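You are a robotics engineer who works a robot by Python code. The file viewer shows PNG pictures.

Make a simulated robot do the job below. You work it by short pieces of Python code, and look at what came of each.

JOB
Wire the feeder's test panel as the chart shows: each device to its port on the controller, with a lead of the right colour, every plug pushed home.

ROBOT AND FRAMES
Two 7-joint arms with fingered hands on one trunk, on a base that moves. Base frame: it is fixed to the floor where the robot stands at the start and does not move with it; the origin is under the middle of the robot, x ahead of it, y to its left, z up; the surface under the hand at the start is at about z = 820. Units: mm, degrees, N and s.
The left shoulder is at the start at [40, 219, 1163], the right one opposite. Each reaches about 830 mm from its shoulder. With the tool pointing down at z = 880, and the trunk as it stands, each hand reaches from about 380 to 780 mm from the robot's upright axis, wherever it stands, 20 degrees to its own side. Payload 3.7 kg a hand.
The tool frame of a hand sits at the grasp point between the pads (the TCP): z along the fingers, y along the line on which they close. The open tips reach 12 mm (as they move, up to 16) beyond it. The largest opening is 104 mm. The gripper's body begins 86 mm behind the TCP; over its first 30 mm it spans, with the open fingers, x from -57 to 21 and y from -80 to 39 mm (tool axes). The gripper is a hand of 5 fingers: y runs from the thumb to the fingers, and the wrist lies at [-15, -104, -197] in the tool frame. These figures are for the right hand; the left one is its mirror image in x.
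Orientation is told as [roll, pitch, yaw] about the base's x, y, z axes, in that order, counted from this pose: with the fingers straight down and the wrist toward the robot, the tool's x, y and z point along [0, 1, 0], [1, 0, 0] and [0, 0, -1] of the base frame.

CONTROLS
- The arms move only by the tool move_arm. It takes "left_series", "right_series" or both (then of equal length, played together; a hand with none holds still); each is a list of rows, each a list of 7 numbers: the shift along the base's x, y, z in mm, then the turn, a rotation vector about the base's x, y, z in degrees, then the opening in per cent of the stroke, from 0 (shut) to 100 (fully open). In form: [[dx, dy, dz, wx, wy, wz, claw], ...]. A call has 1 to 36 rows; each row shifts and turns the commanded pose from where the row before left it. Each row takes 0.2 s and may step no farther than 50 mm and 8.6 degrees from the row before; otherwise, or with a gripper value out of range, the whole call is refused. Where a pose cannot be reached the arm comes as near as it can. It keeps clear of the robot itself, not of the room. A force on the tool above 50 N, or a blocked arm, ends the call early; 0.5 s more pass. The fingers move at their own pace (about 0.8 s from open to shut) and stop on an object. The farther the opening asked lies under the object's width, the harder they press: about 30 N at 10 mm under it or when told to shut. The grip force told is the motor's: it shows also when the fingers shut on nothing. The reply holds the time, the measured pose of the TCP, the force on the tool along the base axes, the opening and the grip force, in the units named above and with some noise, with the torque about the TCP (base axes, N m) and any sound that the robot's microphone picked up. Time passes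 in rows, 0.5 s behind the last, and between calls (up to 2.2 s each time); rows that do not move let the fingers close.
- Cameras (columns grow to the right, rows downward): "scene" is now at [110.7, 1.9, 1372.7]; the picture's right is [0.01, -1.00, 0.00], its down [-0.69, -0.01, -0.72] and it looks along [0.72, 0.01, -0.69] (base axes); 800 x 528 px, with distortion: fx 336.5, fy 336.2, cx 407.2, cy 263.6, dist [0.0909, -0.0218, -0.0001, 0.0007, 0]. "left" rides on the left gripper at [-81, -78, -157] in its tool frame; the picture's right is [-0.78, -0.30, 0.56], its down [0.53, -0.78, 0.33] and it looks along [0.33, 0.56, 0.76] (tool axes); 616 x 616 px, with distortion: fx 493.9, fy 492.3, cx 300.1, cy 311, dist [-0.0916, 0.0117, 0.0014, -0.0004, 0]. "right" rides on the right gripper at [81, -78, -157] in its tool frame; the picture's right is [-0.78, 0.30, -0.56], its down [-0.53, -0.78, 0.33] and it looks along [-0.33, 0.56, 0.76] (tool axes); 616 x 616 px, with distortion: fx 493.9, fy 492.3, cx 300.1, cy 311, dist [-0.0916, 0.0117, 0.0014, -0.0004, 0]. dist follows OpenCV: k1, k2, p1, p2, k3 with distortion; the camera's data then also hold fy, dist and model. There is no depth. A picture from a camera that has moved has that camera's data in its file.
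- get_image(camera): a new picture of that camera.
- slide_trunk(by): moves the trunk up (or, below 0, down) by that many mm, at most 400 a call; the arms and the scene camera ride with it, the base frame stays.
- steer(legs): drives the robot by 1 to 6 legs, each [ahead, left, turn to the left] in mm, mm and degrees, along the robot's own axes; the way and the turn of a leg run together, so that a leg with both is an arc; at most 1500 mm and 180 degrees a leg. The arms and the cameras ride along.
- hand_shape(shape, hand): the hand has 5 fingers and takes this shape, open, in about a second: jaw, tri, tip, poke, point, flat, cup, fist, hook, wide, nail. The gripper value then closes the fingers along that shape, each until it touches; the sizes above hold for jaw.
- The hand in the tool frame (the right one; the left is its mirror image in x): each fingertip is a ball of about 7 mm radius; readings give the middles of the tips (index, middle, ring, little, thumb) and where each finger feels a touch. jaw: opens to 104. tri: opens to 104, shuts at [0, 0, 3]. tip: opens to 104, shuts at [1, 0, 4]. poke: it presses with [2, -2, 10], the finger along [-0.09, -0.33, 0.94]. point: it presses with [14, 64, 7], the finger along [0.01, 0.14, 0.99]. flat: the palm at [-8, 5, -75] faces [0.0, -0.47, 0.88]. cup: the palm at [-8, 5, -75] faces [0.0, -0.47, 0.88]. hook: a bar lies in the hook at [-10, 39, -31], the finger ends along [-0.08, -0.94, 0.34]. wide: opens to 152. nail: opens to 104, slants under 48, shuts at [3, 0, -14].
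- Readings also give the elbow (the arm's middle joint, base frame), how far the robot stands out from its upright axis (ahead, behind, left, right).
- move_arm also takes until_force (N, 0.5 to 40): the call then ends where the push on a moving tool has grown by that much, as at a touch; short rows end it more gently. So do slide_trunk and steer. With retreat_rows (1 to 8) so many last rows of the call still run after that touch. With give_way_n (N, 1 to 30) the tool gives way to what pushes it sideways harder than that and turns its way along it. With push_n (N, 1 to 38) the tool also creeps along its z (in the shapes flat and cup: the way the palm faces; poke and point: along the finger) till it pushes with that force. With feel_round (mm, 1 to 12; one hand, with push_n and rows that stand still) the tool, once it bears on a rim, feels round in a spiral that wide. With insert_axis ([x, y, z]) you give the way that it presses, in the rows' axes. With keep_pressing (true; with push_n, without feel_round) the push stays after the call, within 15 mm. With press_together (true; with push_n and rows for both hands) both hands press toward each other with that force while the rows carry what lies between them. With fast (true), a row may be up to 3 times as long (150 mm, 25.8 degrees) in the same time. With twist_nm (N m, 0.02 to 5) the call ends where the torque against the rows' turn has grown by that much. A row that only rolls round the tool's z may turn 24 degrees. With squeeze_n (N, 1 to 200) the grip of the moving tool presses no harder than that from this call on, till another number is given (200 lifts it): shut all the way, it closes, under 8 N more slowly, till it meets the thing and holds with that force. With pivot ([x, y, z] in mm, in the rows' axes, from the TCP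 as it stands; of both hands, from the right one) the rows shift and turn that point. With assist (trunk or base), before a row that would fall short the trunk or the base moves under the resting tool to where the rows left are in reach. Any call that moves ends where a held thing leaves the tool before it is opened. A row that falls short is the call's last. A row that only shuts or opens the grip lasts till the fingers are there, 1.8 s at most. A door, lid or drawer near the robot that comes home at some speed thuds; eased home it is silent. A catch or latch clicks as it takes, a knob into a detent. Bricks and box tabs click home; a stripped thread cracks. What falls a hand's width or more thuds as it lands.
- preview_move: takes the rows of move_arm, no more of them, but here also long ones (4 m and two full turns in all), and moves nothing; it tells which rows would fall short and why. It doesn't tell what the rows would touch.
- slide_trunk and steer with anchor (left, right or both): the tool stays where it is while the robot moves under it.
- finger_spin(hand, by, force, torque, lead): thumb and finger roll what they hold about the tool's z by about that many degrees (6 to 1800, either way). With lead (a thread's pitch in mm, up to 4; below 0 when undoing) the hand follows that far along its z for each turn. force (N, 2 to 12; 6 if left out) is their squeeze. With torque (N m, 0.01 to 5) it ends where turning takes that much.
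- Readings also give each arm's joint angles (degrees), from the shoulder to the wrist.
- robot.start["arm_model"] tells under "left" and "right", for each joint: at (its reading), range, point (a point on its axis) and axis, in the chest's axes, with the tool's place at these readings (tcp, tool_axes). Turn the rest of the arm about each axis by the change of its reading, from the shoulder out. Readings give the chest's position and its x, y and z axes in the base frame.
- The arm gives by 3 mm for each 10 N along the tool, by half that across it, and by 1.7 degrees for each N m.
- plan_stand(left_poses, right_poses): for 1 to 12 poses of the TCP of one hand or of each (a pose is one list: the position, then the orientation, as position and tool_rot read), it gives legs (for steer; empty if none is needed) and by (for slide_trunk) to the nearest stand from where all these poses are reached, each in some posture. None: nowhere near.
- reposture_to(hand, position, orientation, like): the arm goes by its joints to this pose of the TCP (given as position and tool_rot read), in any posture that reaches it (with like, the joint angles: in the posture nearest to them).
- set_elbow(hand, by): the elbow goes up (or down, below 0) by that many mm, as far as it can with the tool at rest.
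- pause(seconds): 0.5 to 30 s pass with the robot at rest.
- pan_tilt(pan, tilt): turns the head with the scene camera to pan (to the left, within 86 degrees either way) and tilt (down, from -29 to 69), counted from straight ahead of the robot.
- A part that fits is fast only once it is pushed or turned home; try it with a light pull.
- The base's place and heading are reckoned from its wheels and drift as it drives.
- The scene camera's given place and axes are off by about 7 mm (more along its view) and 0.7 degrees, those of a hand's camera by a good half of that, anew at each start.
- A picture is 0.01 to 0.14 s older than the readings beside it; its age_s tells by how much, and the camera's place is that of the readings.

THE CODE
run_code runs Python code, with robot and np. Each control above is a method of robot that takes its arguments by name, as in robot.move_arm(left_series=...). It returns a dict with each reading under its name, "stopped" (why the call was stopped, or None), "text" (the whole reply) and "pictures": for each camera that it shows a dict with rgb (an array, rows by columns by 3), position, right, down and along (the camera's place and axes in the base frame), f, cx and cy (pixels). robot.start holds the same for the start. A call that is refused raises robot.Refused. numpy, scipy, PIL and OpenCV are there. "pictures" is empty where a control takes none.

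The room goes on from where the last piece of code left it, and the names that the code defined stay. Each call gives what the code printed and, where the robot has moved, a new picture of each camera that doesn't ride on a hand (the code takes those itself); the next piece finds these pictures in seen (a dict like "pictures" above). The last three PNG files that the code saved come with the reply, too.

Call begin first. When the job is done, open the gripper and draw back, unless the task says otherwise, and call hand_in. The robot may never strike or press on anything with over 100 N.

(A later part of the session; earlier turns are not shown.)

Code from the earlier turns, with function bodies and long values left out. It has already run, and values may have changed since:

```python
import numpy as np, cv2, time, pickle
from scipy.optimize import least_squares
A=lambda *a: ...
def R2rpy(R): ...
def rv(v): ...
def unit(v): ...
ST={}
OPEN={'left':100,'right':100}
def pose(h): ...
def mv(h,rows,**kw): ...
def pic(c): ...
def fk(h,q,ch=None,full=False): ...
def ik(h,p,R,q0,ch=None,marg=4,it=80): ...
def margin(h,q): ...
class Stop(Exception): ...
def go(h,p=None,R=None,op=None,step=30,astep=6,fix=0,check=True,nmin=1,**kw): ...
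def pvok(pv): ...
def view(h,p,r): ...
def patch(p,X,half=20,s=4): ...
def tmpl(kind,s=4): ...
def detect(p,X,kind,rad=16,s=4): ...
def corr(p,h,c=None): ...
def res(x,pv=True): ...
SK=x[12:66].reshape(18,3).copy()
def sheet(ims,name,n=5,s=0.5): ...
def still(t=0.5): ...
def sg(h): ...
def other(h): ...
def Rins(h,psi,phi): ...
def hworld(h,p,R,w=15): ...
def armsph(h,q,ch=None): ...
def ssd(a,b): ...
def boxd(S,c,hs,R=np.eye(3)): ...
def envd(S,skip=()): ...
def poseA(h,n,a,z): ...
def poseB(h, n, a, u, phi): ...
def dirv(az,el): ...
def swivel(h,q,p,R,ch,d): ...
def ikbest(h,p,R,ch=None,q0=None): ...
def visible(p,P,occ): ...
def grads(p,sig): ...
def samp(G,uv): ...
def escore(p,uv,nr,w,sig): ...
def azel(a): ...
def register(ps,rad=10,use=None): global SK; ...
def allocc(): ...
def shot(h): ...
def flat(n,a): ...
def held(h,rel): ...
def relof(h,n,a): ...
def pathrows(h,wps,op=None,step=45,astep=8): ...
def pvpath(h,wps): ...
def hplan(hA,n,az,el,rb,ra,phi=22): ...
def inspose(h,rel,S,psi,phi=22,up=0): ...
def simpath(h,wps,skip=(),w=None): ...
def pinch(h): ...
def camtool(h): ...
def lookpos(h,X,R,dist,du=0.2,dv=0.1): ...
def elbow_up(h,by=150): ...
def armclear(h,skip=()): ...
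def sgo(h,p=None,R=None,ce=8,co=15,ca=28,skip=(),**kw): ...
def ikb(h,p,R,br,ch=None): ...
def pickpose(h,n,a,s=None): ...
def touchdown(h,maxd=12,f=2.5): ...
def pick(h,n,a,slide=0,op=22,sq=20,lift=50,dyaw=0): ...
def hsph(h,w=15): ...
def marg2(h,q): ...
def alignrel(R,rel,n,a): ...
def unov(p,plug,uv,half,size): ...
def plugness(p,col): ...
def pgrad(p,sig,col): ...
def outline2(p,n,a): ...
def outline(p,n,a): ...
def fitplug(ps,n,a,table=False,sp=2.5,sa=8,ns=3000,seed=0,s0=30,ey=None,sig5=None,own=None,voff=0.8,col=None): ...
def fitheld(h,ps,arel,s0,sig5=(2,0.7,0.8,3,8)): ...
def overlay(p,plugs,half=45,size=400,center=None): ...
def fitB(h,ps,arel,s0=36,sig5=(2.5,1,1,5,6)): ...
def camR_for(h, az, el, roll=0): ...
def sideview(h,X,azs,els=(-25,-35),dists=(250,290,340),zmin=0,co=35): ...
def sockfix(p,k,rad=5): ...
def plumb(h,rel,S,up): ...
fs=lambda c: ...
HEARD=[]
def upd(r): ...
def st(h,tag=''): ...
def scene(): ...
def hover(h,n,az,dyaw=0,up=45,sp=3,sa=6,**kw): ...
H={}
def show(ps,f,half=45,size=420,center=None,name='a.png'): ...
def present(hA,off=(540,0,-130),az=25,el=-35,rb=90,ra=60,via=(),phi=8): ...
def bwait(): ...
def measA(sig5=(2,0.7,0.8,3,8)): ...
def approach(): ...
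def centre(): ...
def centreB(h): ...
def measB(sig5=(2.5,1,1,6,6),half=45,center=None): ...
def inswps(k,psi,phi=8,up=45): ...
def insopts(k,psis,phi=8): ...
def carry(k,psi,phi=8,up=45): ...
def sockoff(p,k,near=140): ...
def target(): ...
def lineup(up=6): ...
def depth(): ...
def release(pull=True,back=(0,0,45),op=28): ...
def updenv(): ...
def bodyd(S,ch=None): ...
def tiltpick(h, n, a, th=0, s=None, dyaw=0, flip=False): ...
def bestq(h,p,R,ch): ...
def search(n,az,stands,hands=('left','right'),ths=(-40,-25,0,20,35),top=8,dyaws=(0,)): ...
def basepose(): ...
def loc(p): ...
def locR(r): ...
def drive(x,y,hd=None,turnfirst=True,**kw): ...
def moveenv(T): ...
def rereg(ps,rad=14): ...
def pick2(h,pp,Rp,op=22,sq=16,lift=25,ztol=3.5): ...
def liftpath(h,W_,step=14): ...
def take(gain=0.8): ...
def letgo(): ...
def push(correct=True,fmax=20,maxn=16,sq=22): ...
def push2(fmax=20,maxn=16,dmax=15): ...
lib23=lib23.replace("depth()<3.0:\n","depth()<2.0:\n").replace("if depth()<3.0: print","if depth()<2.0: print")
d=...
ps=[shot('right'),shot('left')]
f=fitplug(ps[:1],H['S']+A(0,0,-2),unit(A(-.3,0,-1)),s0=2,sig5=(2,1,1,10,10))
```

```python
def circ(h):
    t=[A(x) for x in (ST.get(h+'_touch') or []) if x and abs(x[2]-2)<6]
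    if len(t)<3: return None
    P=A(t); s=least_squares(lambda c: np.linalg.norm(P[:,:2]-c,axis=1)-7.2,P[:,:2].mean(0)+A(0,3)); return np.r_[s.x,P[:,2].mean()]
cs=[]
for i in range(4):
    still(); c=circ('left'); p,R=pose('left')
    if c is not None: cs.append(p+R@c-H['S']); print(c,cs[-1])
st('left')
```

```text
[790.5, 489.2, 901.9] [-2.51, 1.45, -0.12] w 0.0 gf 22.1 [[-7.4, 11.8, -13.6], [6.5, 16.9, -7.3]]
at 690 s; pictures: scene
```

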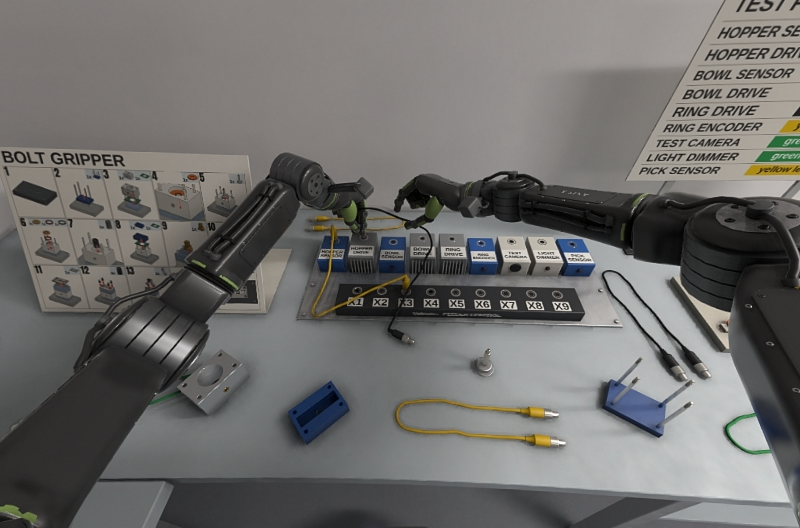

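```python
print(ST['left_fingertips'])
ps=[shot('right'),shot('left')]
f=fitplug(ps[:1],H['S']+A(0,0,-2),unit(A(-.15,-.08,-1)),s0=2,sig5=(1.5,.5,.5,8,8)); print(f[0]-H['S'],f[1],f[2],relof('left',*f[:2]))
show(ps[:1],f,35,550,center=H['S']+A(0,0,18))
```

```text
[[-8.7, -2.9, 1.6], [10.9, 1.2, 1.8], [25.5, -5.3, -64.5], [37.1, -5.2, -70.3], [2.4, 1.5, 0.5]]
[ 0.11 -0.16 -2.98] [ 0.02 -0.12 -0.99] 0.14141721873230595 (array([ 0.49,  9.58, 28.38]), array([0.02, 0.02, 1.  ]))
at 690 s; pictures: a.png
```

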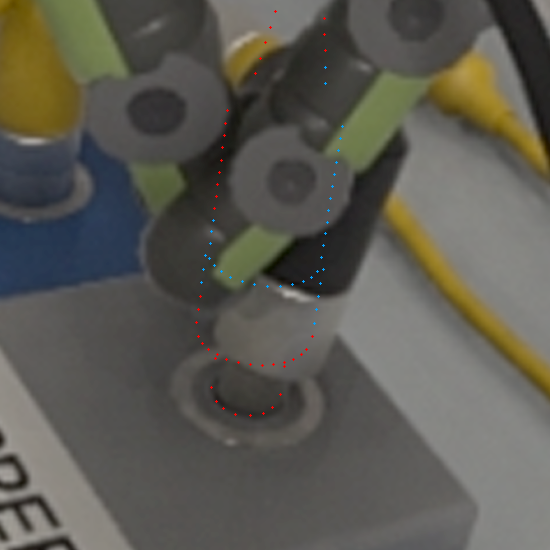

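```python
mv('left',[[-0.8,0,1,0,0,0,0]]*4+[[0,0,3,0,0,0,0]]*6,until_force=6); st('left')
p1=shot('right')
p,R=pose('left'); go('left',p+A(-10,0,50),step=6,until_force=5); st('left'); still(1); st('left')
sheet([overlay(q,[(H['S'],A(0,0,-1))],70,450,center=H['S']+A(0,0,50)) for q in (p1,shot('right'))],'a.png',2,1)
```

```text
[787.7, 491.1, 904.5] [1.2, -0.3, -1.0] w 0.0 gf 16.4 [[-1.3, 23.9, -13.2]] stopped in row 6 (left hand): the held thing left the tool; 
 [779.1, 489.3, 954.3] [-0.5, -0.6, 0.2] w 0.0 gf 22.5 [[3.5, 20.1, -8.1]] 
 [779.2, 489.4, 954.1] [0.42, -0.4, -0.87] w 0.0 gf 21.9 [[3.1, 19.9, -8.0]]
at 695 s; pictures: scene, a.png
```

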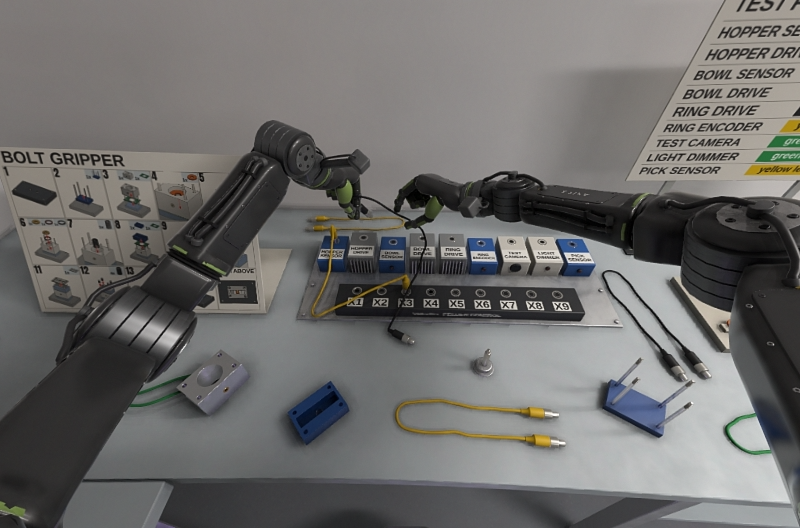

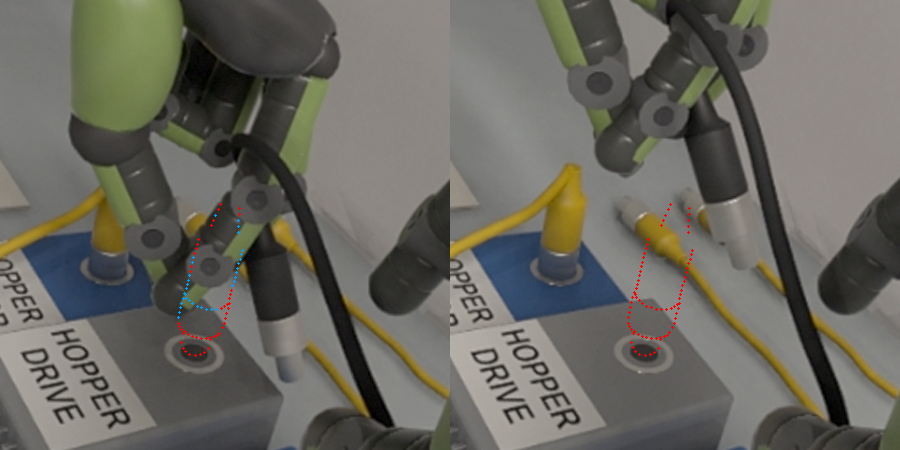

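```python
pR,RR=pose('right'); sgo('right',pR+A(-60,-120,50))
p,R=pose('left'); sgo('left',A(720,470,1030),R,step=10); sgo('left',A(640,440,1060),R,step=10); still(1.5)
a=unit(A(0.1,-0.03,-1)); n=pose('left')[0]+A(38,-5,-45)
for azz,elz in [(75,0),(60,0),(45,0),(90,0),(30,0)]:
    pA,RA=poseA('right',n,a,dirv(azz,elz)); w=[(pA-RA[:,2]*70,RA),(pA,RA)]
    print(azz,R2rpy(RA),simpath('right',w,w=28),pvpath('right',w)[:80])
```

```text
75 [ 89.82  -5.96 -15.  ] ((np.float64(67.70328969468486), 'spindle'), (np.float64(1.5454356788955224), 'posts'), np.float64(9.050422049297513)) ok
60 [ 91.37  -5.8  -30.  ] ((np.float64(66.0302344020887), 'spindle'), (np.float64(6.268442310769927), 'posts'), np.float64(8.988143395327562)) ok
45 [ 92.82  -5.25 -45.  ] ((np.float64(66.87311669966266), 'spindle'), (np.float64(5.747119033678423), 'posts'), np.float64(7.640109363150863)) ok
90 [88.29 -5.71  0.  ] ((np.float64(78.36257601633486), 'spindle'), (np.float64(22.293572152816367), 'posts'), np.float64(10.110618103215984)) ok
30 [ 94.08  -4.35 -60.  ] ((np.float64(64.68111486795574), 'spindle'), (np.float64(8.023105224226455), 'posts'), np.float64(8.272908942899353)) ok
at 704 s; pictures: scene
```

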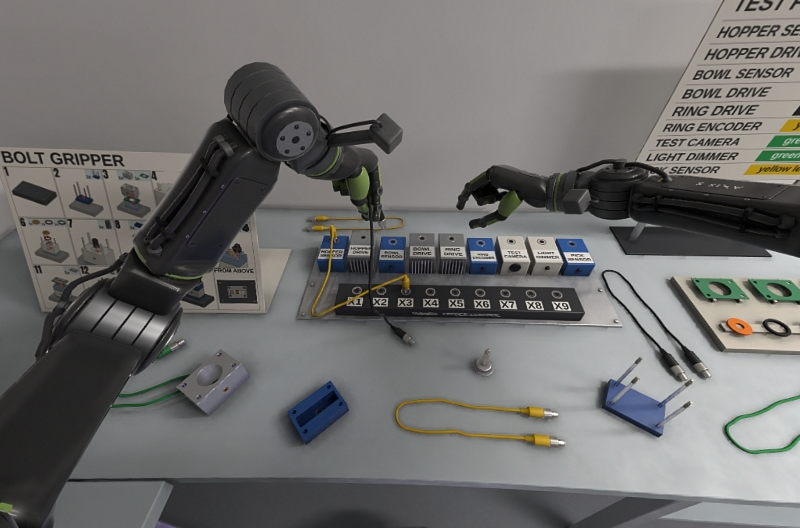

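```python
sgo('left',A(630,440,1130),R,step=10); still(1)
n=pose('left')[0]+A(38,-5,-45)
pA,RA=poseA('right',n,a,dirv(90,0))
sgo('right',pA-RA[:,2]*110+A(10,0,0),RA,op=30); still(); q1=shot('right')
sgo('right',pA-RA[:,2]*55+A(0,0,-10),RA,op=30,step=10); still(); q2=shot('right')
f=fitplug([q1,q2],n,a,sig5=(7,7,7,8,8),ns=20000); print(f[0]-n,f[1],f[2]); show([q1,q2],f,60,450); print(armclear('right'))
```

```text
[ -7.57 -12.71   1.01] [ 0.13 -0.19 -0.97] 0.7980284990915429
(np.float64(80.733841956003), 'posts')
at 712 s; pictures: scene, a.png
```

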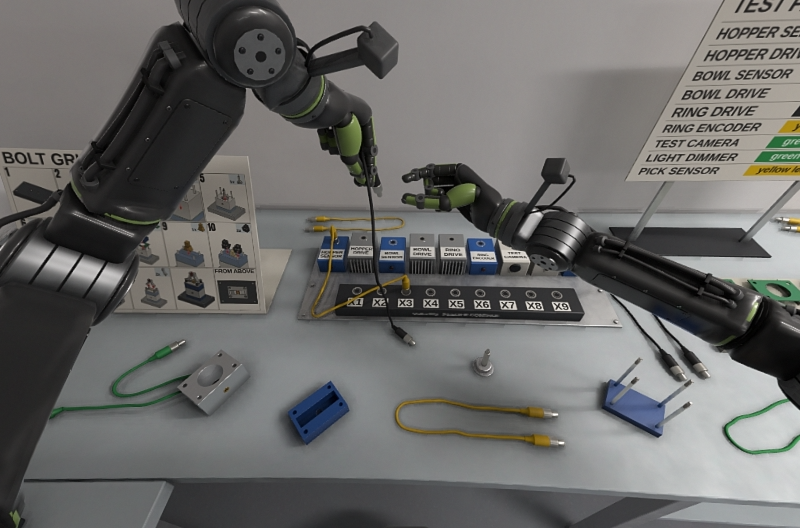

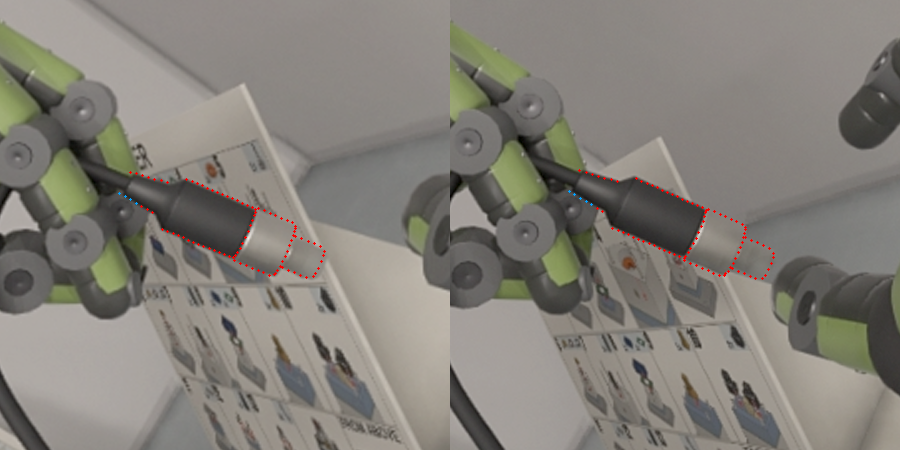

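```python
pA,RA=poseA('right',f[0],f[1],dirv(90,0))
sgo('right',pA-RA[:,2]*60+A(55,0,-35),rv([0,0,15])@RA,op=30,step=12); still(); q3=shot('right')
f=fitplug([q1,q2,q3],*f[:2],sig5=(2,3,3,4,4),ns=6000); print(f[0]-n,f[1],f[2])
SA=16; pA,RA=poseA('right',f[0],f[1],dirv(90,0)); SA=18
sgo('right',pA-RA[:,2]*35,RA,step=10,co=0); go('right',pA,RA,step=4,until_force=3); still(); st('right')
q4=shot('right'); f4=fitplug([q4,q3],*f[:2],sig5=(1.5,1.5,1.5,3,3),own='right'); print(relof('right',*f4[:2]),f4[2])
show([q3,q4],f4,55,420)
```

```text
[ -7.89 -14.2    1.2 ] [ 0.13 -0.23 -0.97] 0.7968369738238432
 [655.9, 419.8, 1103.7] [-0.23, -0.14, 0.22] w 29.5 gf 0.1 [] 
(array([-16.41,  -0.04,   6.22]), array([-1.  , -0.  , -0.01])) 0.7840787918127251
at 720 s; pictures: scene, a.png
```

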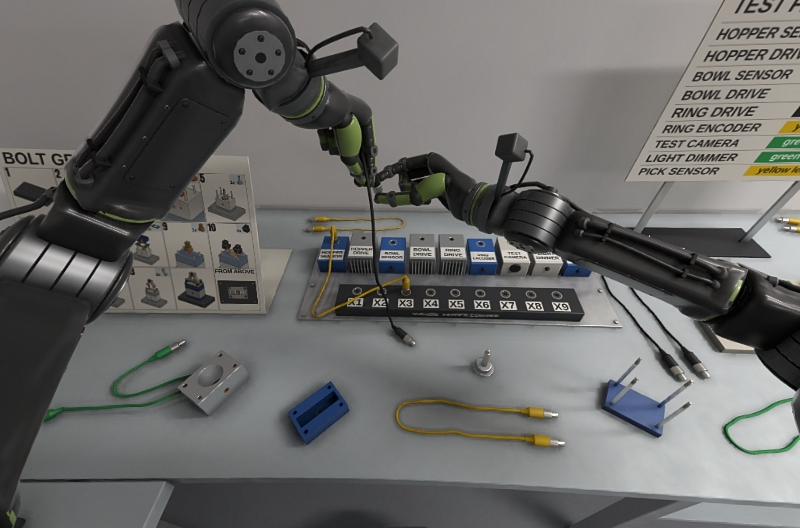

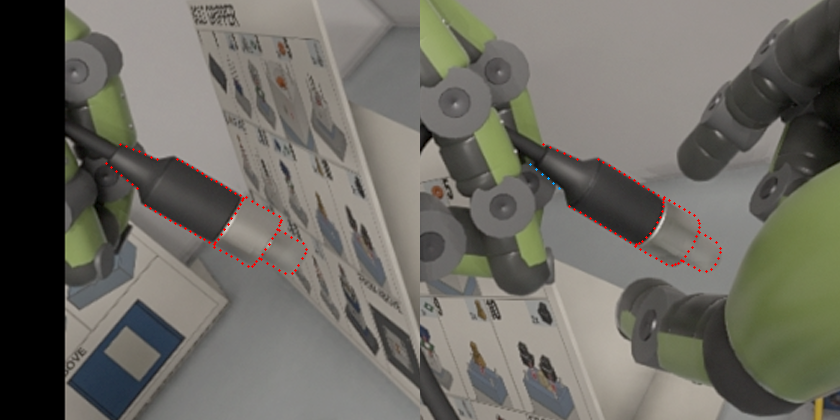

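```python
mv('right',[[*(RA@A(0,0.5,2.6)),0,0,0,30]])
mv('right',[[0,0,0,0,0,0,0]]*2,squeeze_n=20); st('right')
assert ST['right_grip_width']>5 and ST['right_gripper_force']>8
pL,RL=pose('left'); d=-RL[:,1]
mv('left',[[*(d*4),0,0,0,o] for o in (4,8,12,16,20)]); st('left'); st('right')
q1=shot('right')
go('left',pose('left')[0]+A(0,0,45)+RL[:,1]*8,step=4,until_force=3); st('left'); st('right')
sheet([q1,shot('right')],'a.png',2,0.75)
```

```text
[658.7, 421.1, 1102.9] [0.16, -0.46, 0.23] w 5.4 gf 0.1 [[2.1, 2.1, 6.6], [1.9, -3.0, 6.6]] 
Traceback (most recent call last):
  File "code112", line 4, in <module>
    assert ST['right_grip_width']>5 and ST['right_gripper_force']>8
           ^^^^^^^^^^^^^^^^^^^^^^^^^^^^^^^^^^^^^^^^^^^^^^^^^^^^^^^^
AssertionError
at 722 s; pictures: scene
```

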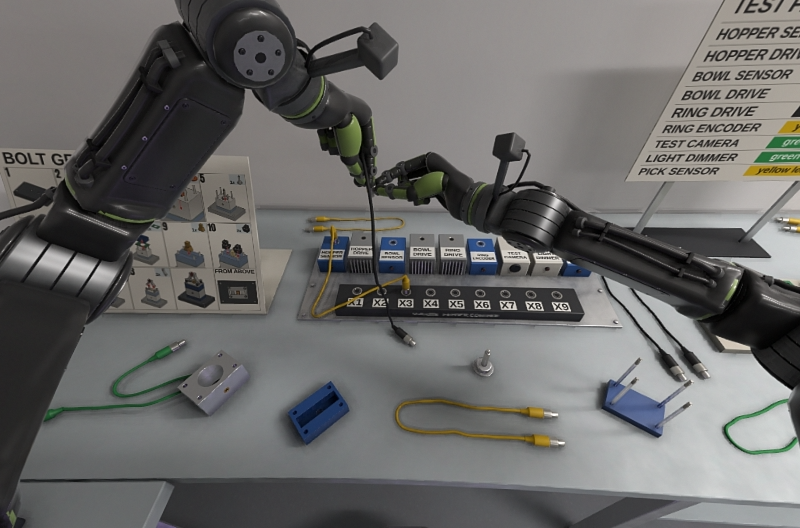

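```python
q0=shot('right')
mv('right',[[0,0,0,0,0,0,30]]*2); still(1.5); q4=shot('right'); ql=shot('left')
pR,RR=pose('right'); sgo('right',pR-RR[:,2]*40+A(70,0,30),rv([0,0,30])@RR,step=10,co=0); still(); q5=shot('right')
f=fitplug([q4,q5],*f4[:2],sig5=(2,4,4,5,5),ns=10000); print(RR.T@(f[0]-pR),RR.T@f[1],f[2]); show([q0,q4,q5,ql],f,55,360)
```

```text
[-12.7    1.19   3.74] [-1.    0.06  0.03] 0.7958461069902244
at 728 s; pictures: scene, a.png
```

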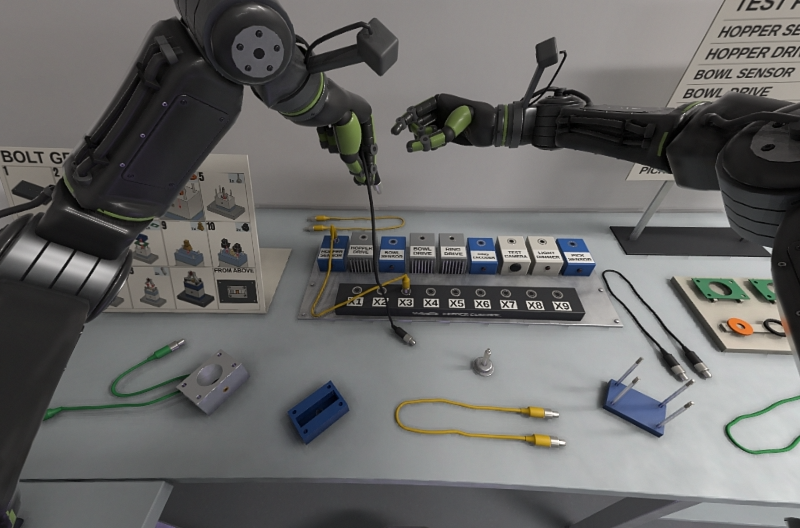

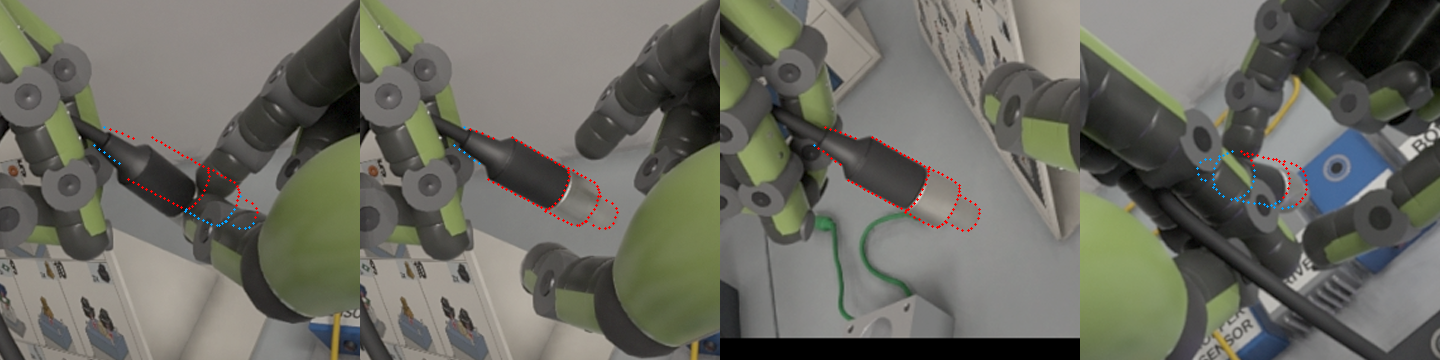

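```python
SA=16.5; pA,RA=poseA('right',f[0],f[1],dirv(90,0)); SA=18
sgo('right',pA-RA[:,2]*35,RA,step=10,co=0); go('right',pA+RA[:,2]*3.5,RA,step=4,until_force=3); still(1)
mv('right',[[0,0,0,0,0,0,20]]*2); q4=shot('right'); ql=shot('left')
mv('right',[[0,0,0,0,0,0,0]]*2,squeeze_n=7); st('right')
if ST['right_grip_width']>8: mv('right',[[0,0,0,0,0,0,0]]*2,squeeze_n=20); st('right')
show([q4,ql,shot('right')],f,55,400)
```

```text
[657.4, 424.2, 1105.8] [0.09, -0.06, -0.06] w 12.6 gf 7.1 [[0.9, 7.1, 4.2], [-0.4, -7.6, 2.8]] 
 [657.4, 424.3, 1105.8] [-0.1, -0.1, 0.1] w 12.2 gf 19.7 [[1.3, 8.2, 4.4], [-0.1, -6.0, 1.3]]
at 741 s; pictures: scene, a.png
```

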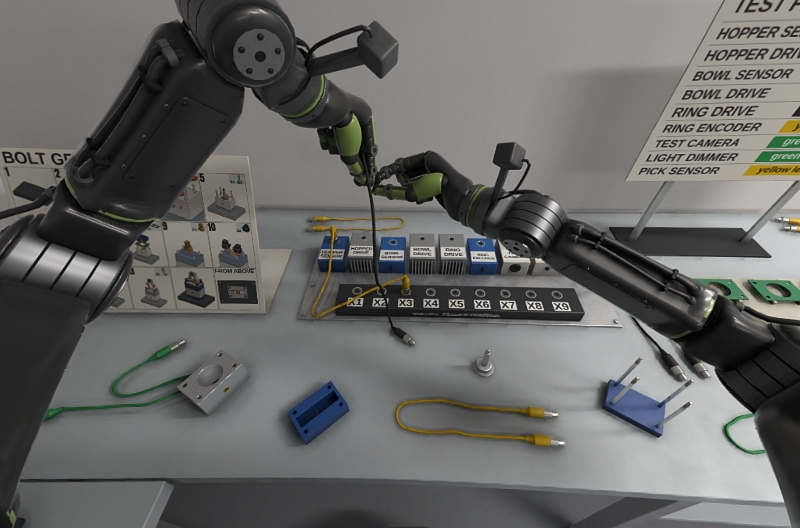

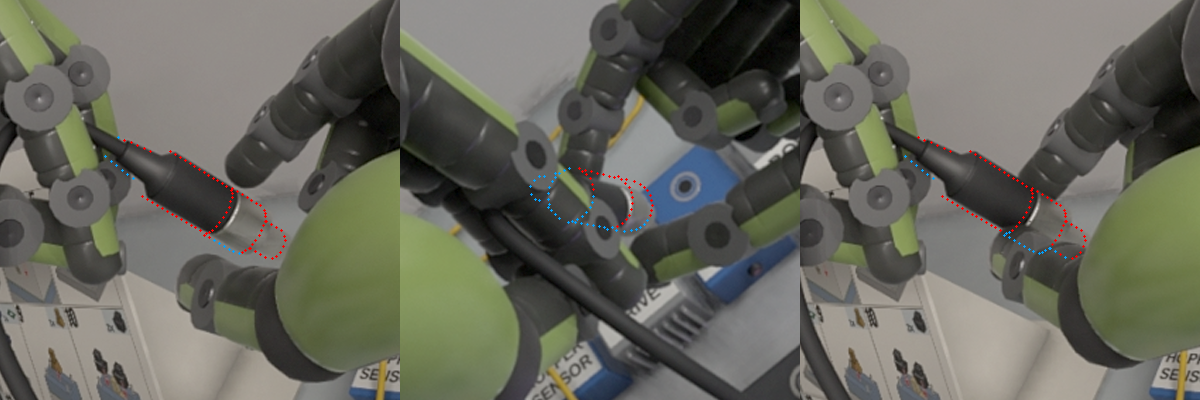

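```python
pL,RL=pose('left'); d=-RL[:,1]
mv('left',[[*(d*4),0,0,0,o] for o in (4,8,12,16,20)]); st('left'); st('right')
q1=shot('right')
go('left',pose('left')[0]+A(0,0,45)+RL[:,1]*8,step=4,until_force=3); st('left'); st('right')
sheet([q1,shot('right')],'a.png',2,0.7)
```

```text
[610.4, 446.3, 1128.9] [0.3, -0.3, 0.4] w 20.7 gf 0.0 [] 
 [657.2, 424.4, 1105.9] [-0.5, 0.1, -0.9] w 11.8 gf 20.2 [[1.2, 8.0, 3.4], [-0.5, -5.1, 1.8]] 
 [611.5, 445.1, 1146.1] [-0.3, 1.0, 0.2] w 21.3 gf 0.0 [] stopped in row 6 (left hand): the force on the tool changed 
 [657.0, 423.3, 1106.2] [0.2, -0.8, 0.8] w 11.6 gf 20.5 [[0.9, 7.6, 3.8], [0.6, -5.5, 1.6]] stopped in row 6 (left hand): the force on the tool changed
at 745 s; pictures: scene, a.png
```

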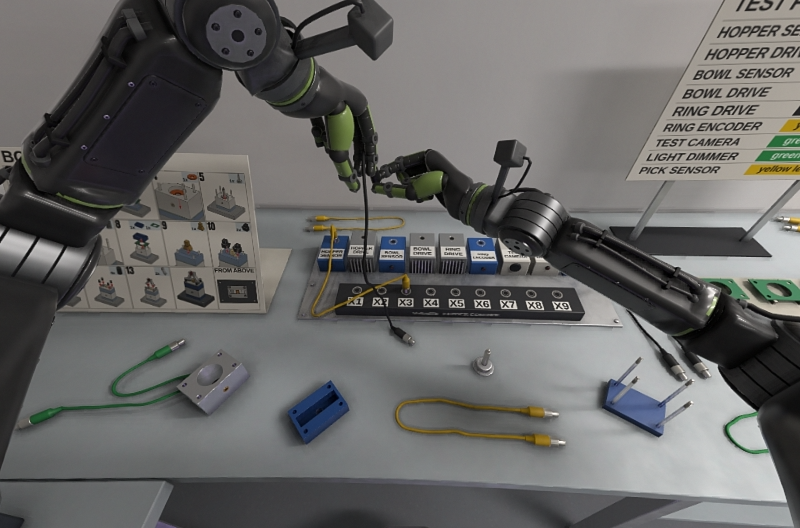

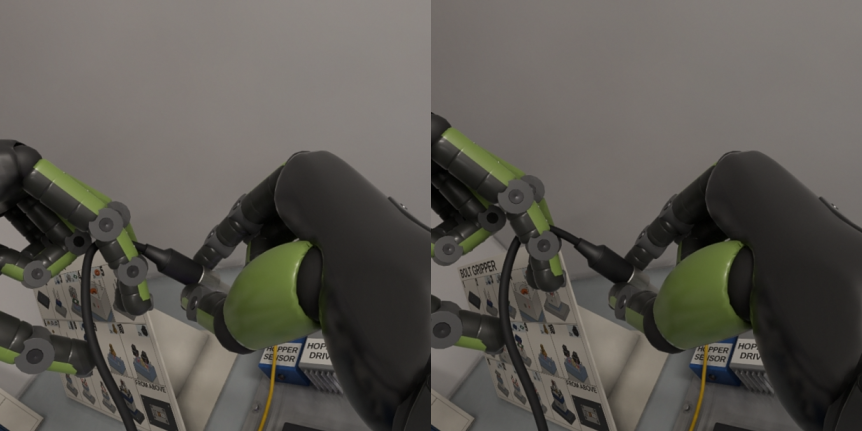

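```python
for i in range(4):
    mv('left',[[0.2,0.3,2.5,0,0,0,20]]*6,until_force=6); st('left'); print('    R',ST['right_wrist_force'],ST['right_grip_width'])
    if ST['stopped']: break
sheet([shot('right'),shot('left')],'a.png',2,0.7)
```

```text
[612.3, 447.2, 1160.1] [1.2, -0.2, -3.5] w 21.8 gf 0.0 [] 
    R [-1.0, 0.5, 2.9] 11.5
 [615.1, 448.9, 1175.0] [0.1, -0.7, -0.1] w 21.5 gf 0.0 [] 
    R [-0.7, 0.1, -0.6] 11.5
 [615.4, 451.0, 1191.1] [0.4, 0.1, -0.4] w 22.1 gf 0.0 [] 
    R [-0.4, 0.3, -0.3] 10.7
 [615.4, 452.9, 1206.1] [0.1, 0.9, 0.1] w 22.1 gf 0.0 [] 
    R [-0.8, 0.3, -1.4] 10.6
at 755 s; pictures: scene, a.png
```

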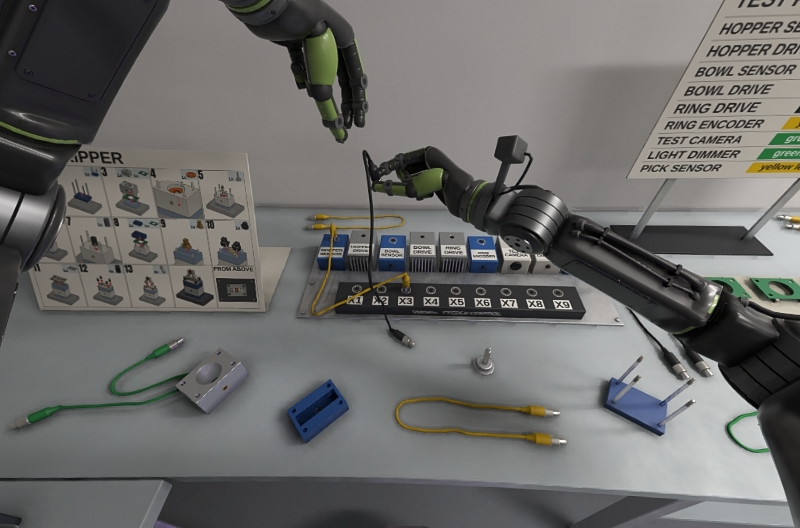

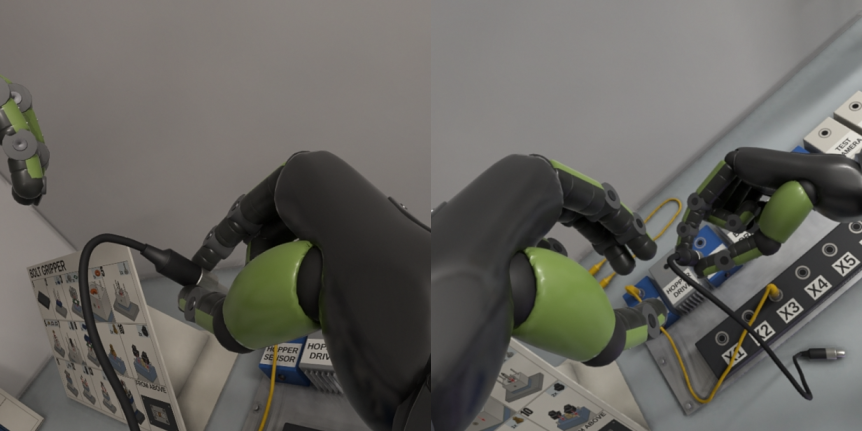

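```python
sgo('left',loc((420,280,1180)),locR((10,0,-50)),op=30)
present('right')
approach()
```

```text
inA [-19.32   0.13   2.58] [-1.   -0.03  0.  ] 0.64 off [-0.01  0.12 -0.39] inB [-57.19  -1.22  43.02] [0.13 0.02 0.99]
inA [-19.38   0.14   2.64] [-1.   -0.02 -0.  ] 0.5 off [-0.42 -0.19 -0.13] inB [ 0.84 -1.11  5.3 ] [ 0.14 -0.    0.99]
at 772 s; pictures: scene, a.png
```

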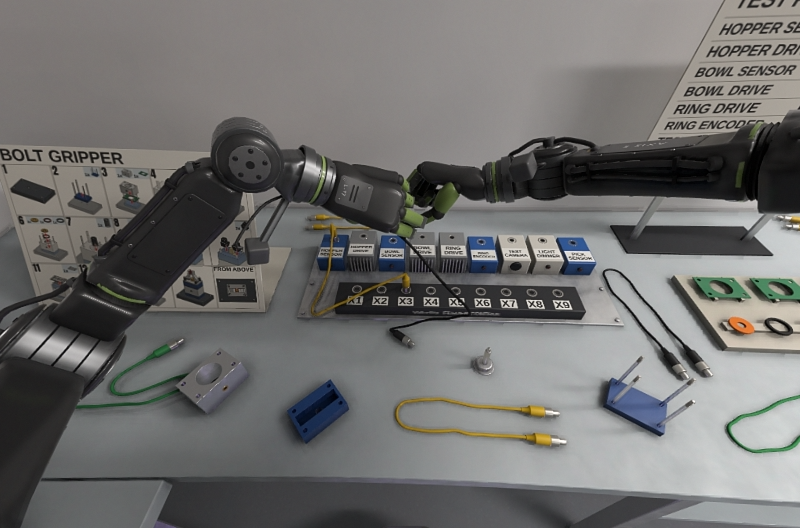

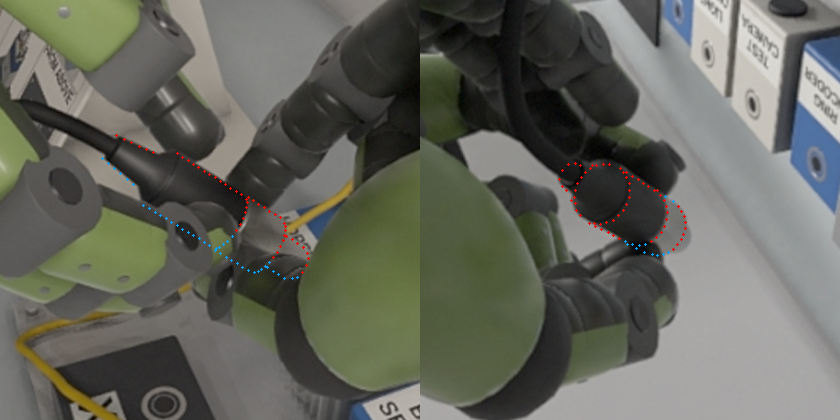

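```python
take()
carry(1,15)
sideview('right',SK[1]+A(0,0,30),[55,40,70],zmin=930,dists=(290,340,400))
measB(half=60,center=SK[1]+A(0,0,35))
lineup()
```

```text
6% [632.2, 399.7, 1051.3] [-0.42, -0.08, 0.26] w 6.0 gf 3.3 [[-6.0, 5.7, 4.1], [4.2, 5.9, 6.8], [-0.2, -6.7, 2.7]] 
    [[-9.0, 9.1, 4.2], [8.8, 9.2, 3.1], [-0.6, -12.4, 2.6]]
2.5% [632.0, 399.6, 1051.3] [-1.24, -0.59, 0.74] w 4.2 gf 7.0 [[-6.0, 5.2, 3.9], [3.4, 6.4, 7.0], [0.0, -7.3, 3.0]] 
    [[-9.0, 9.1, 4.2], [8.4, 9.7, 4.3], [-0.6, -12.4, 2.6]]
alone [632.2, 399.5, 1050.9] [0.1, -0.1, -0.1] w 1.8 gf 1.2 [[-5.7, 3.9, 3.7], [5.0, 5.7, 4.7], [1.0, -8.6, 4.0]] 
    [[-9.6, 8.1, 5.9], [9.4, 8.3, 3.9], [-0.3, -14.0, 4.3]]
inB [ 7.07 -0.87 39.67] [0.2  0.02 0.98] 0.63 off [-0.47 -0.09 -0.53]
carried [802.5, 481.3, 962.6] [0.7, -0.2, -0.6] w 1.8 gf 0.4 [[-5.9, 4.4, 3.6], [5.4, 3.7, 5.3], [1.0, -8.3, 4.2]] 
view 290 40 -25 0
inB [ 5.25 -1.42 38.03] [ 0.16 -0.03  0.99] 0.58 off [ 0.49 -0.47  0.17]
sock A [0.14 1.78 0.  ] 2 B [-1.33  0.43  0.  ] 2
inB [ 5.43 -2.05 38.  ] [ 0.16 -0.03  0.99] 0.55 off [0.09 0.27 0.51]
sock A [0.13 1.59 0.  ] 2 B [-0.35 -0.57  0.  ] 1
nose-sock [-0.58  0.42  6.87] axis [-0.   -0.01 -1.  ]
 [800.4, 483.2, 922.3] [0.04, 0.27, -0.14] w 1.8 gf 0.4 [[-6.0, 3.6, 3.8], [4.6, 3.8, 5.3], [1.3, -7.6, 4.3]]
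at 795 s; pictures: scene, a.png
```

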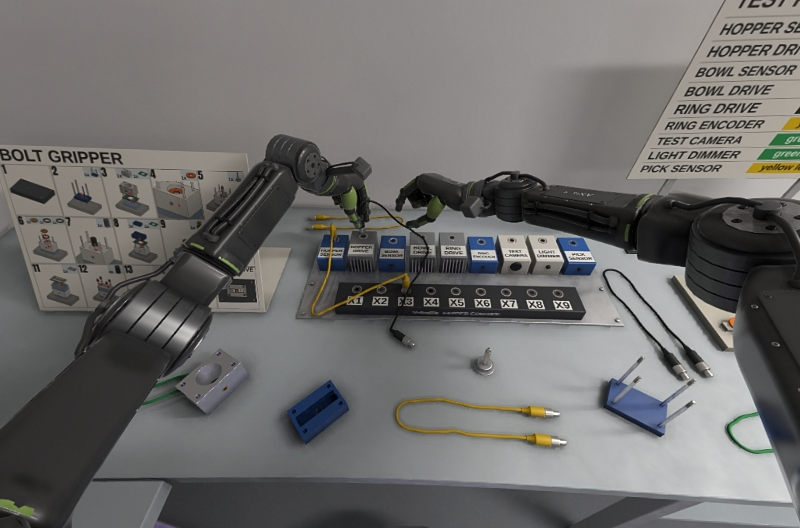

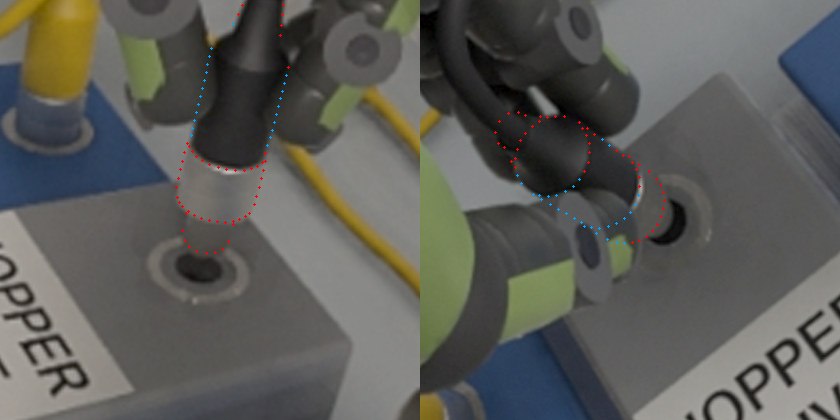

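```python
lib24=r'''
def insock(d0=4,sig5=(2.5,.6,.6,4,4),half=35,size=420):
    ps=[shot(H['hA']),shot(H['hB'])]
    f=fitplug(ps,H['S']+A(0,0,-d0),A(0,0,-1),s0=d0,sig5=sig5,own=H['hB']); H['ps']=ps; H['f']=f
    H['d']=H['S'][2]-f[0][2]
    print('in socket: depth %.1f'%H['d'],'nose',(f[0]-H['S'])[:2],'axis',f[1],round(f[2],2)); show(ps,f,half,size,center=H['S']+A(0,0,22))
def start(extra=4,correct=True):
    hB=H['hB']; op=OPEN[hB]; Z=[0,0,0,0,0,0,op]
    if correct:
        d=H['S']-H['f'][0]; mv(hB,[[d[0],d[1],0,0,0,0,op],Z])
    n=int(np.clip(np.round(-depth()+2),1,18)); log=[]
    mv(hB,[[0,0,-1,0,0,0,op]]*n+[Z,Z])
    for i in range(9):
        F=A(ST[hB+'_mean force']); d=depth(); log.append('%.1f:%s'%(d,F.round(1).tolist()))
        if d>4.5+extra or F[2]>7.5: break
        lat=np.clip(F[:2]*0.5,-1,1)*(np.abs(F[:2])>0.7)
        mv(hB,[[lat[0]/2,lat[1]/2,-1,0,0,0,op]]*2+[Z,Z])
    print(' '.join(log)); st(hB); insock()
'''
open('lib24.py','w').write(lib24); exec(lib24)
start()
```

```text
0.1:[-0.5, -0.1, 2.0] 0.9:[-0.2, 0.2, 2.9] 3.4:[0.1, 0.1, 3.9] 4.5:[0.2, -0.0, 3.6] 6.9:[0.0, 0.1, 4.1] 8.2:[0.1, 0.3, 4.2] 10.9:[-0.2, -0.1, 3.6]
 [801.3, 481.6, 904.5] [-0.2, -0.07, 3.63] w 2.0 gf 0.9 [[-5.9, 4.0, 4.5], [5.1, 4.4, 6.0], [-0.5, -8.3, 3.5]] 
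in socket: depth 3.0 nose [-0.14 -0.02] axis [-0.05 -0.   -1.  ] 0.4
at 803 s; pictures: scene, a.png
```

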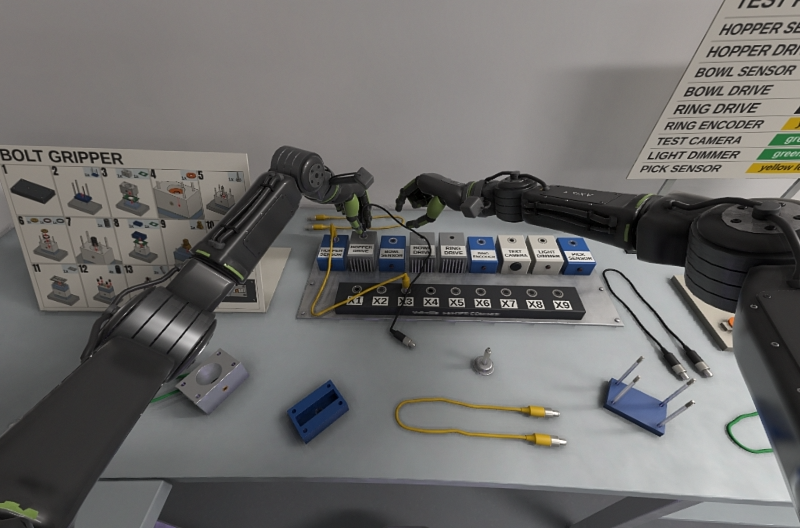

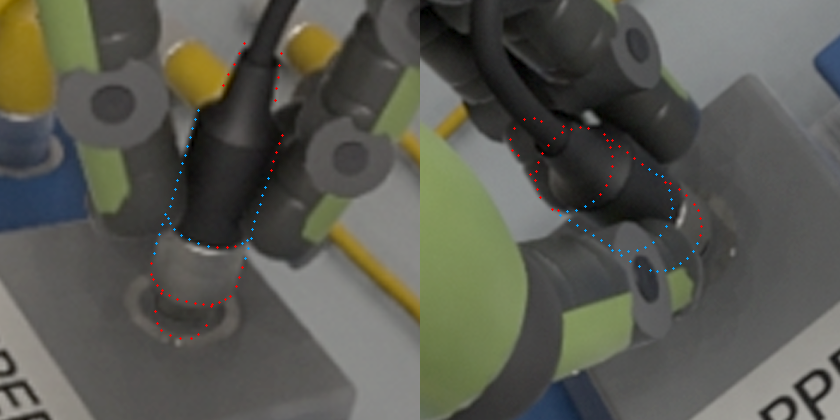

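```python
lib24+=r'''
def regrip(cx=4.5,cy=3.5,s=33,sq=22,op=17):
    hB=H['hB']; mv(hB,[[0,0,0,0,0,0,op]]*2); p,R=pose(hB)
    tgt=H['S']+A(0,0,s-H['d'])-R@A(cx*sg(hB),cy,3.5); d=tgt-p
    mv(hB,[[0,0,d[2]/2,0,0,0,op]]*2+[[d[0]/2,d[1]/2,0,0,0,0,op]]*2); st(hB,'shifted')
    mv(hB,[[0,0,0,0,0,0,0]]*3,squeeze_n=sq); st(hB,'shut'); print('   ',A(ST[hB+'_fingertips'])[[0,1,4]].tolist())
    insock(d0=H['d'],sig5=(1.5,.6,.6,6,6))
'''
open('lib24.py','w').write(lib24); exec(lib24)
regrip()
```

```text
shifted [798.3, 487.7, 910.6] [0.0, 0.6, -0.4] w 18.4 gf 0.0 [[-9.5, 9.3, 4.4]] 
shut [798.4, 487.6, 910.5] [-0.16, -0.16, 0.25] w 4.1 gf 20.0 [[-9.1, 11.3, 3.7], [0.8, -1.9, 2.1]] 
    [[-10.1, 14.9, 4.6], [9.0, 1.2, 1.1], [1.8, -6.1, 1.9]]
in socket: depth 3.1 nose [ 0.01 -0.28] axis [-0.01 -0.04 -1.  ] 0.44
at 807 s; pictures: scene, a.png
```

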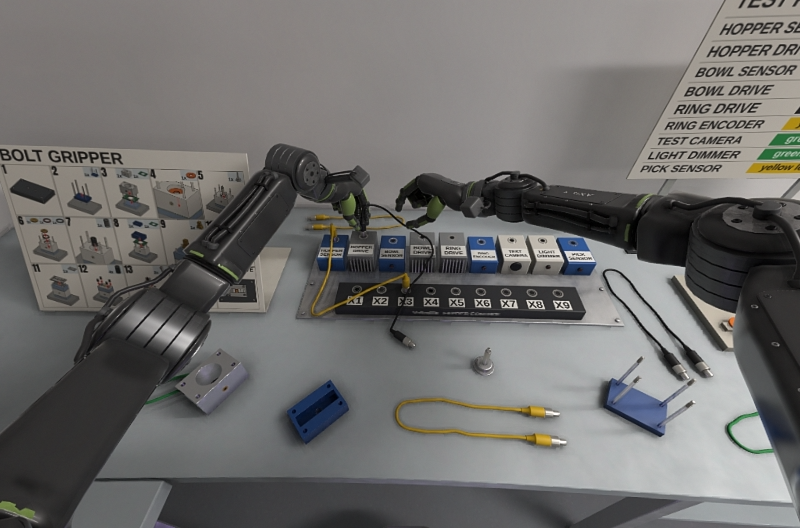

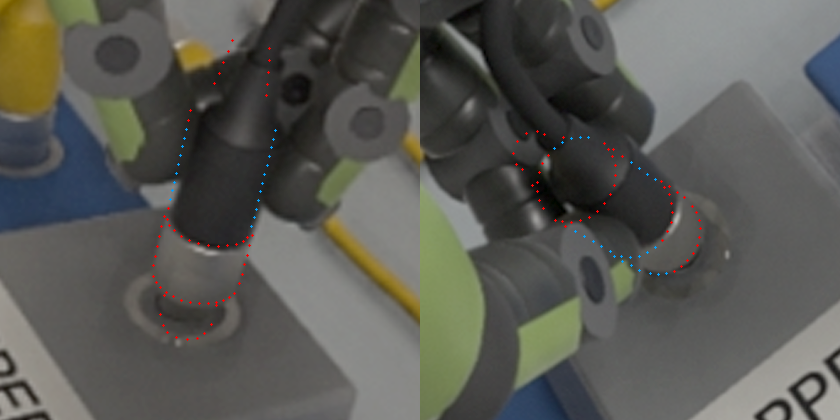

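```python
lib24+=r'''
def pinchoff():
    hB=H['hB']; t=ST.get(hB+'_touch') or [None]*5
    if not(t[0] and t[4]) or abs(t[0][2]-3)>7: return None
    p,R=pose(hB); return (p+R@((A(t[0])+A(t[4]))/2)-H['S'])[:2]
def home(fmax=21,maxn=14):
    hB=H['hB']; Z=[0]*7; h0=len(HEARD); log=[]; z0=pose(hB)[0][2]; bad=0
    H['relB']=relof(hB,H['S']+A(0,0,-H['d']),A(0,0,-1))
    for i in range(maxn):
        F=A(ST.get(hB+'_mean force',ST[hB+'_wrist_force'])); d=depth(); o=pinchoff()
        log.append('%.1f:%s%s'%(d,F.round().astype(int).tolist(),None if o is None else o.round(1).tolist()))
        snapped=any('snap' in str(h[1]) for h in HEARD[h0:])
        if (snapped and F[2]>13) or F[2]>fmax or d>(15 if snapped else 9.5): break
        if o is None or np.linalg.norm(o)>4.5: print('pinch off'); break
        lat=np.clip(F[:2]*0.4*(np.abs(F[:2])>0.7)-0.4*o*(np.abs(o)>1),-1.2,1.2)
        s=1.5 if F[2]<9 else 0.9
        mv(hB,[[lat[0]/2,lat[1]/2,-s,0,0,0,0]]*2+[Z,Z])
        if ST['stopped']: print(ST['stopped']); break
    print(' '.join(log)); st(hB)
    snapped=any('snap' in str(h[1]) for h in HEARD[h0:]); print('SNAP' if snapped else 'no snap')
    if not snapped: insock(d0=H['d'],sig5=(2,.6,.6,6,6))
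    return snapped
'''
open('lib24.py','w').write(lib24); exec(lib24)
if home(): release(back=(0,15,50)); updenv()
```

```text
>> heard snap
3.1:[0, 0, 0][2.1, -0.2] 5.5:[0, 0, 4][0.7, 1.0] 5.7:[0, 1, 7][-0.0, -0.1] 7.4:[0, 1, 10][-0.6, 0.3] 7.8:[0, 1, 11][-0.3, 0.3] 11.4:[0, 1, 9][1.3, 1.3] 14.4:[3, 3, 8][0.6, 2.2] 16.0:[2, 2, 9][2.5, 2.7]
 [799.0, 490.4, 897.5] [1.52, 2.08, 8.57] w 2.1 gf 21.7 [[-9.5, 9.6, 3.8], [1.2, -0.7, 1.3]] 
SNAP
pull d=6.1 [799.4, 489.2, 907.5] [4.32, -1.05, -0.83] w 0.0 gf 22.4 [] stopped in row 3 (left hand): the held thing left the tool; 
away [798.8, 503.6, 956.5] [0.0, 0.0, 0.8] w 28.9 gf 0.0 [] 
seated [ 0.52  0.09 -7.63] [ 0.01  0.06 -1.  ] 0.69
at 826 s; pictures: scene, a.png
```

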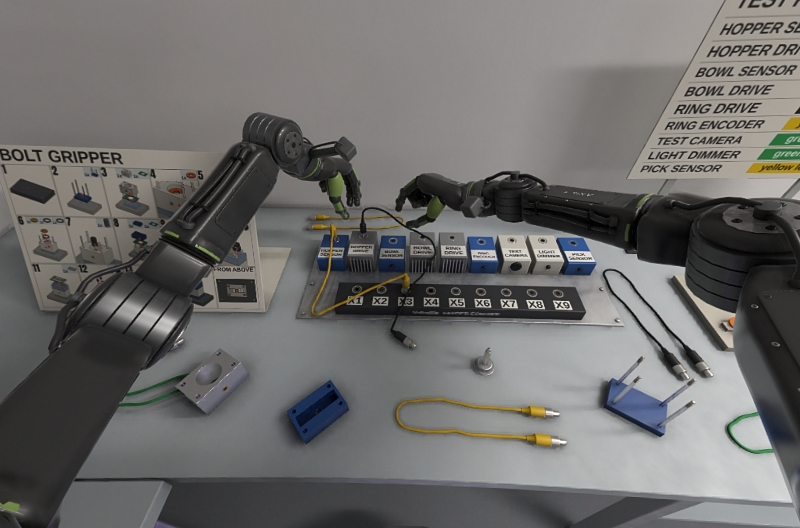

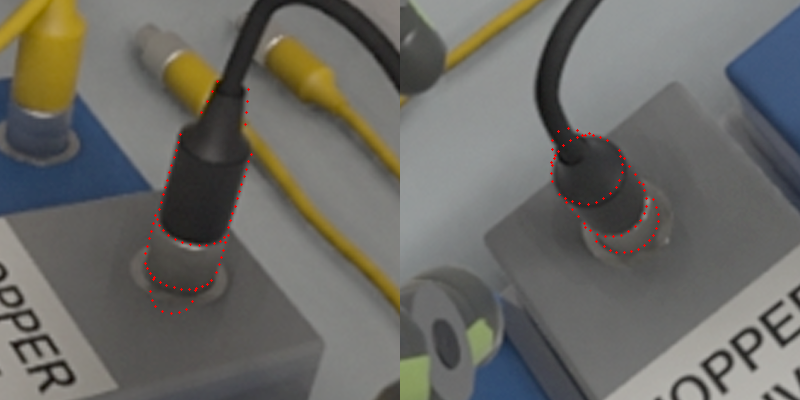

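```python
hB='left'; upd(robot.hand_shape(shape='tip',hand=hB)); mv(hB,[[0,0,0,0,0,0,26]]*2)
R=Rins(hB,15,8); S=H['S']; H['d']=7.6
tgt=S+A(0,-1.5,52-H['d'])-R@A(0,0,3.5)
go(hB,tgt+A(0,18,8),R,step=10); go(hB,tgt,R,step=5,until_force=4); st(hB)
mv(hB,[[0,0,0,0,0,0,0]]*2,squeeze_n=12); st(hB,'shut')
q0=shot('right'); z0=pose(hB)[0][2]
for i in range(10):
    F=A(ST[hB+'_mean force'])
    if F[2]>20 or z0-pose(hB)[0][2]>12: break
    lat=np.clip(F[:2]*0.4*(np.abs(F[:2])>0.7),-1,1)
    mv(hB,[[lat[0]/2,lat[1]/2,-1.3,0,0,0,0]]*2+[[0]*7]*2); st(hB)
show([q0,shot('right')],(S+A(0,0,-9.6),A(0,0,-1)),40,420,center=S+A(0,0,25))
```

```text
[801.7, 481.6, 924.3] [-0.9, -0.4, 0.4] w 25.2 gf 0.0 [] 
shut [800.9, 484.4, 924.5] [0.11, 0.29, 0.18] w 0.0 gf 10.2 [[-5.0, -0.9, 5.6], [-0.5, -9.7, 9.5]] 
 [802.0, 481.6, 925.2] [2.23, 2.45, 3.53] w 0.0 gf 12.1 [] 
 [802.1, 481.6, 925.1] [1.68, 1.52, 6.09] w 0.0 gf 12.2 [] 
 [803.1, 482.7, 925.7] [-0.01, 1.41, 9.44] w 0.0 gf 12.2 [] 
 [803.2, 483.2, 925.2] [-0.38, 1.6, 13.71] w 0.0 gf 11.8 [[1.5, -4.1, 7.3]] 
 [804.8, 483.2, 923.3] [0.86, 2.44, 15.93] w 0.0 gf 11.7 [[1.2, -4.0, 7.4]] 
 [804.2, 484.4, 921.8] [0.68, 2.62, 17.56] w 0.0 gf 11.7 [[1.1, -3.5, 6.1]] 
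 [803.7, 485.8, 923.5] [1.03, 3.56, 20.22] w 0.0 gf 12.0 [[0.6, -3.0, 7.3]]
at 840 s; pictures: scene, a.png
```

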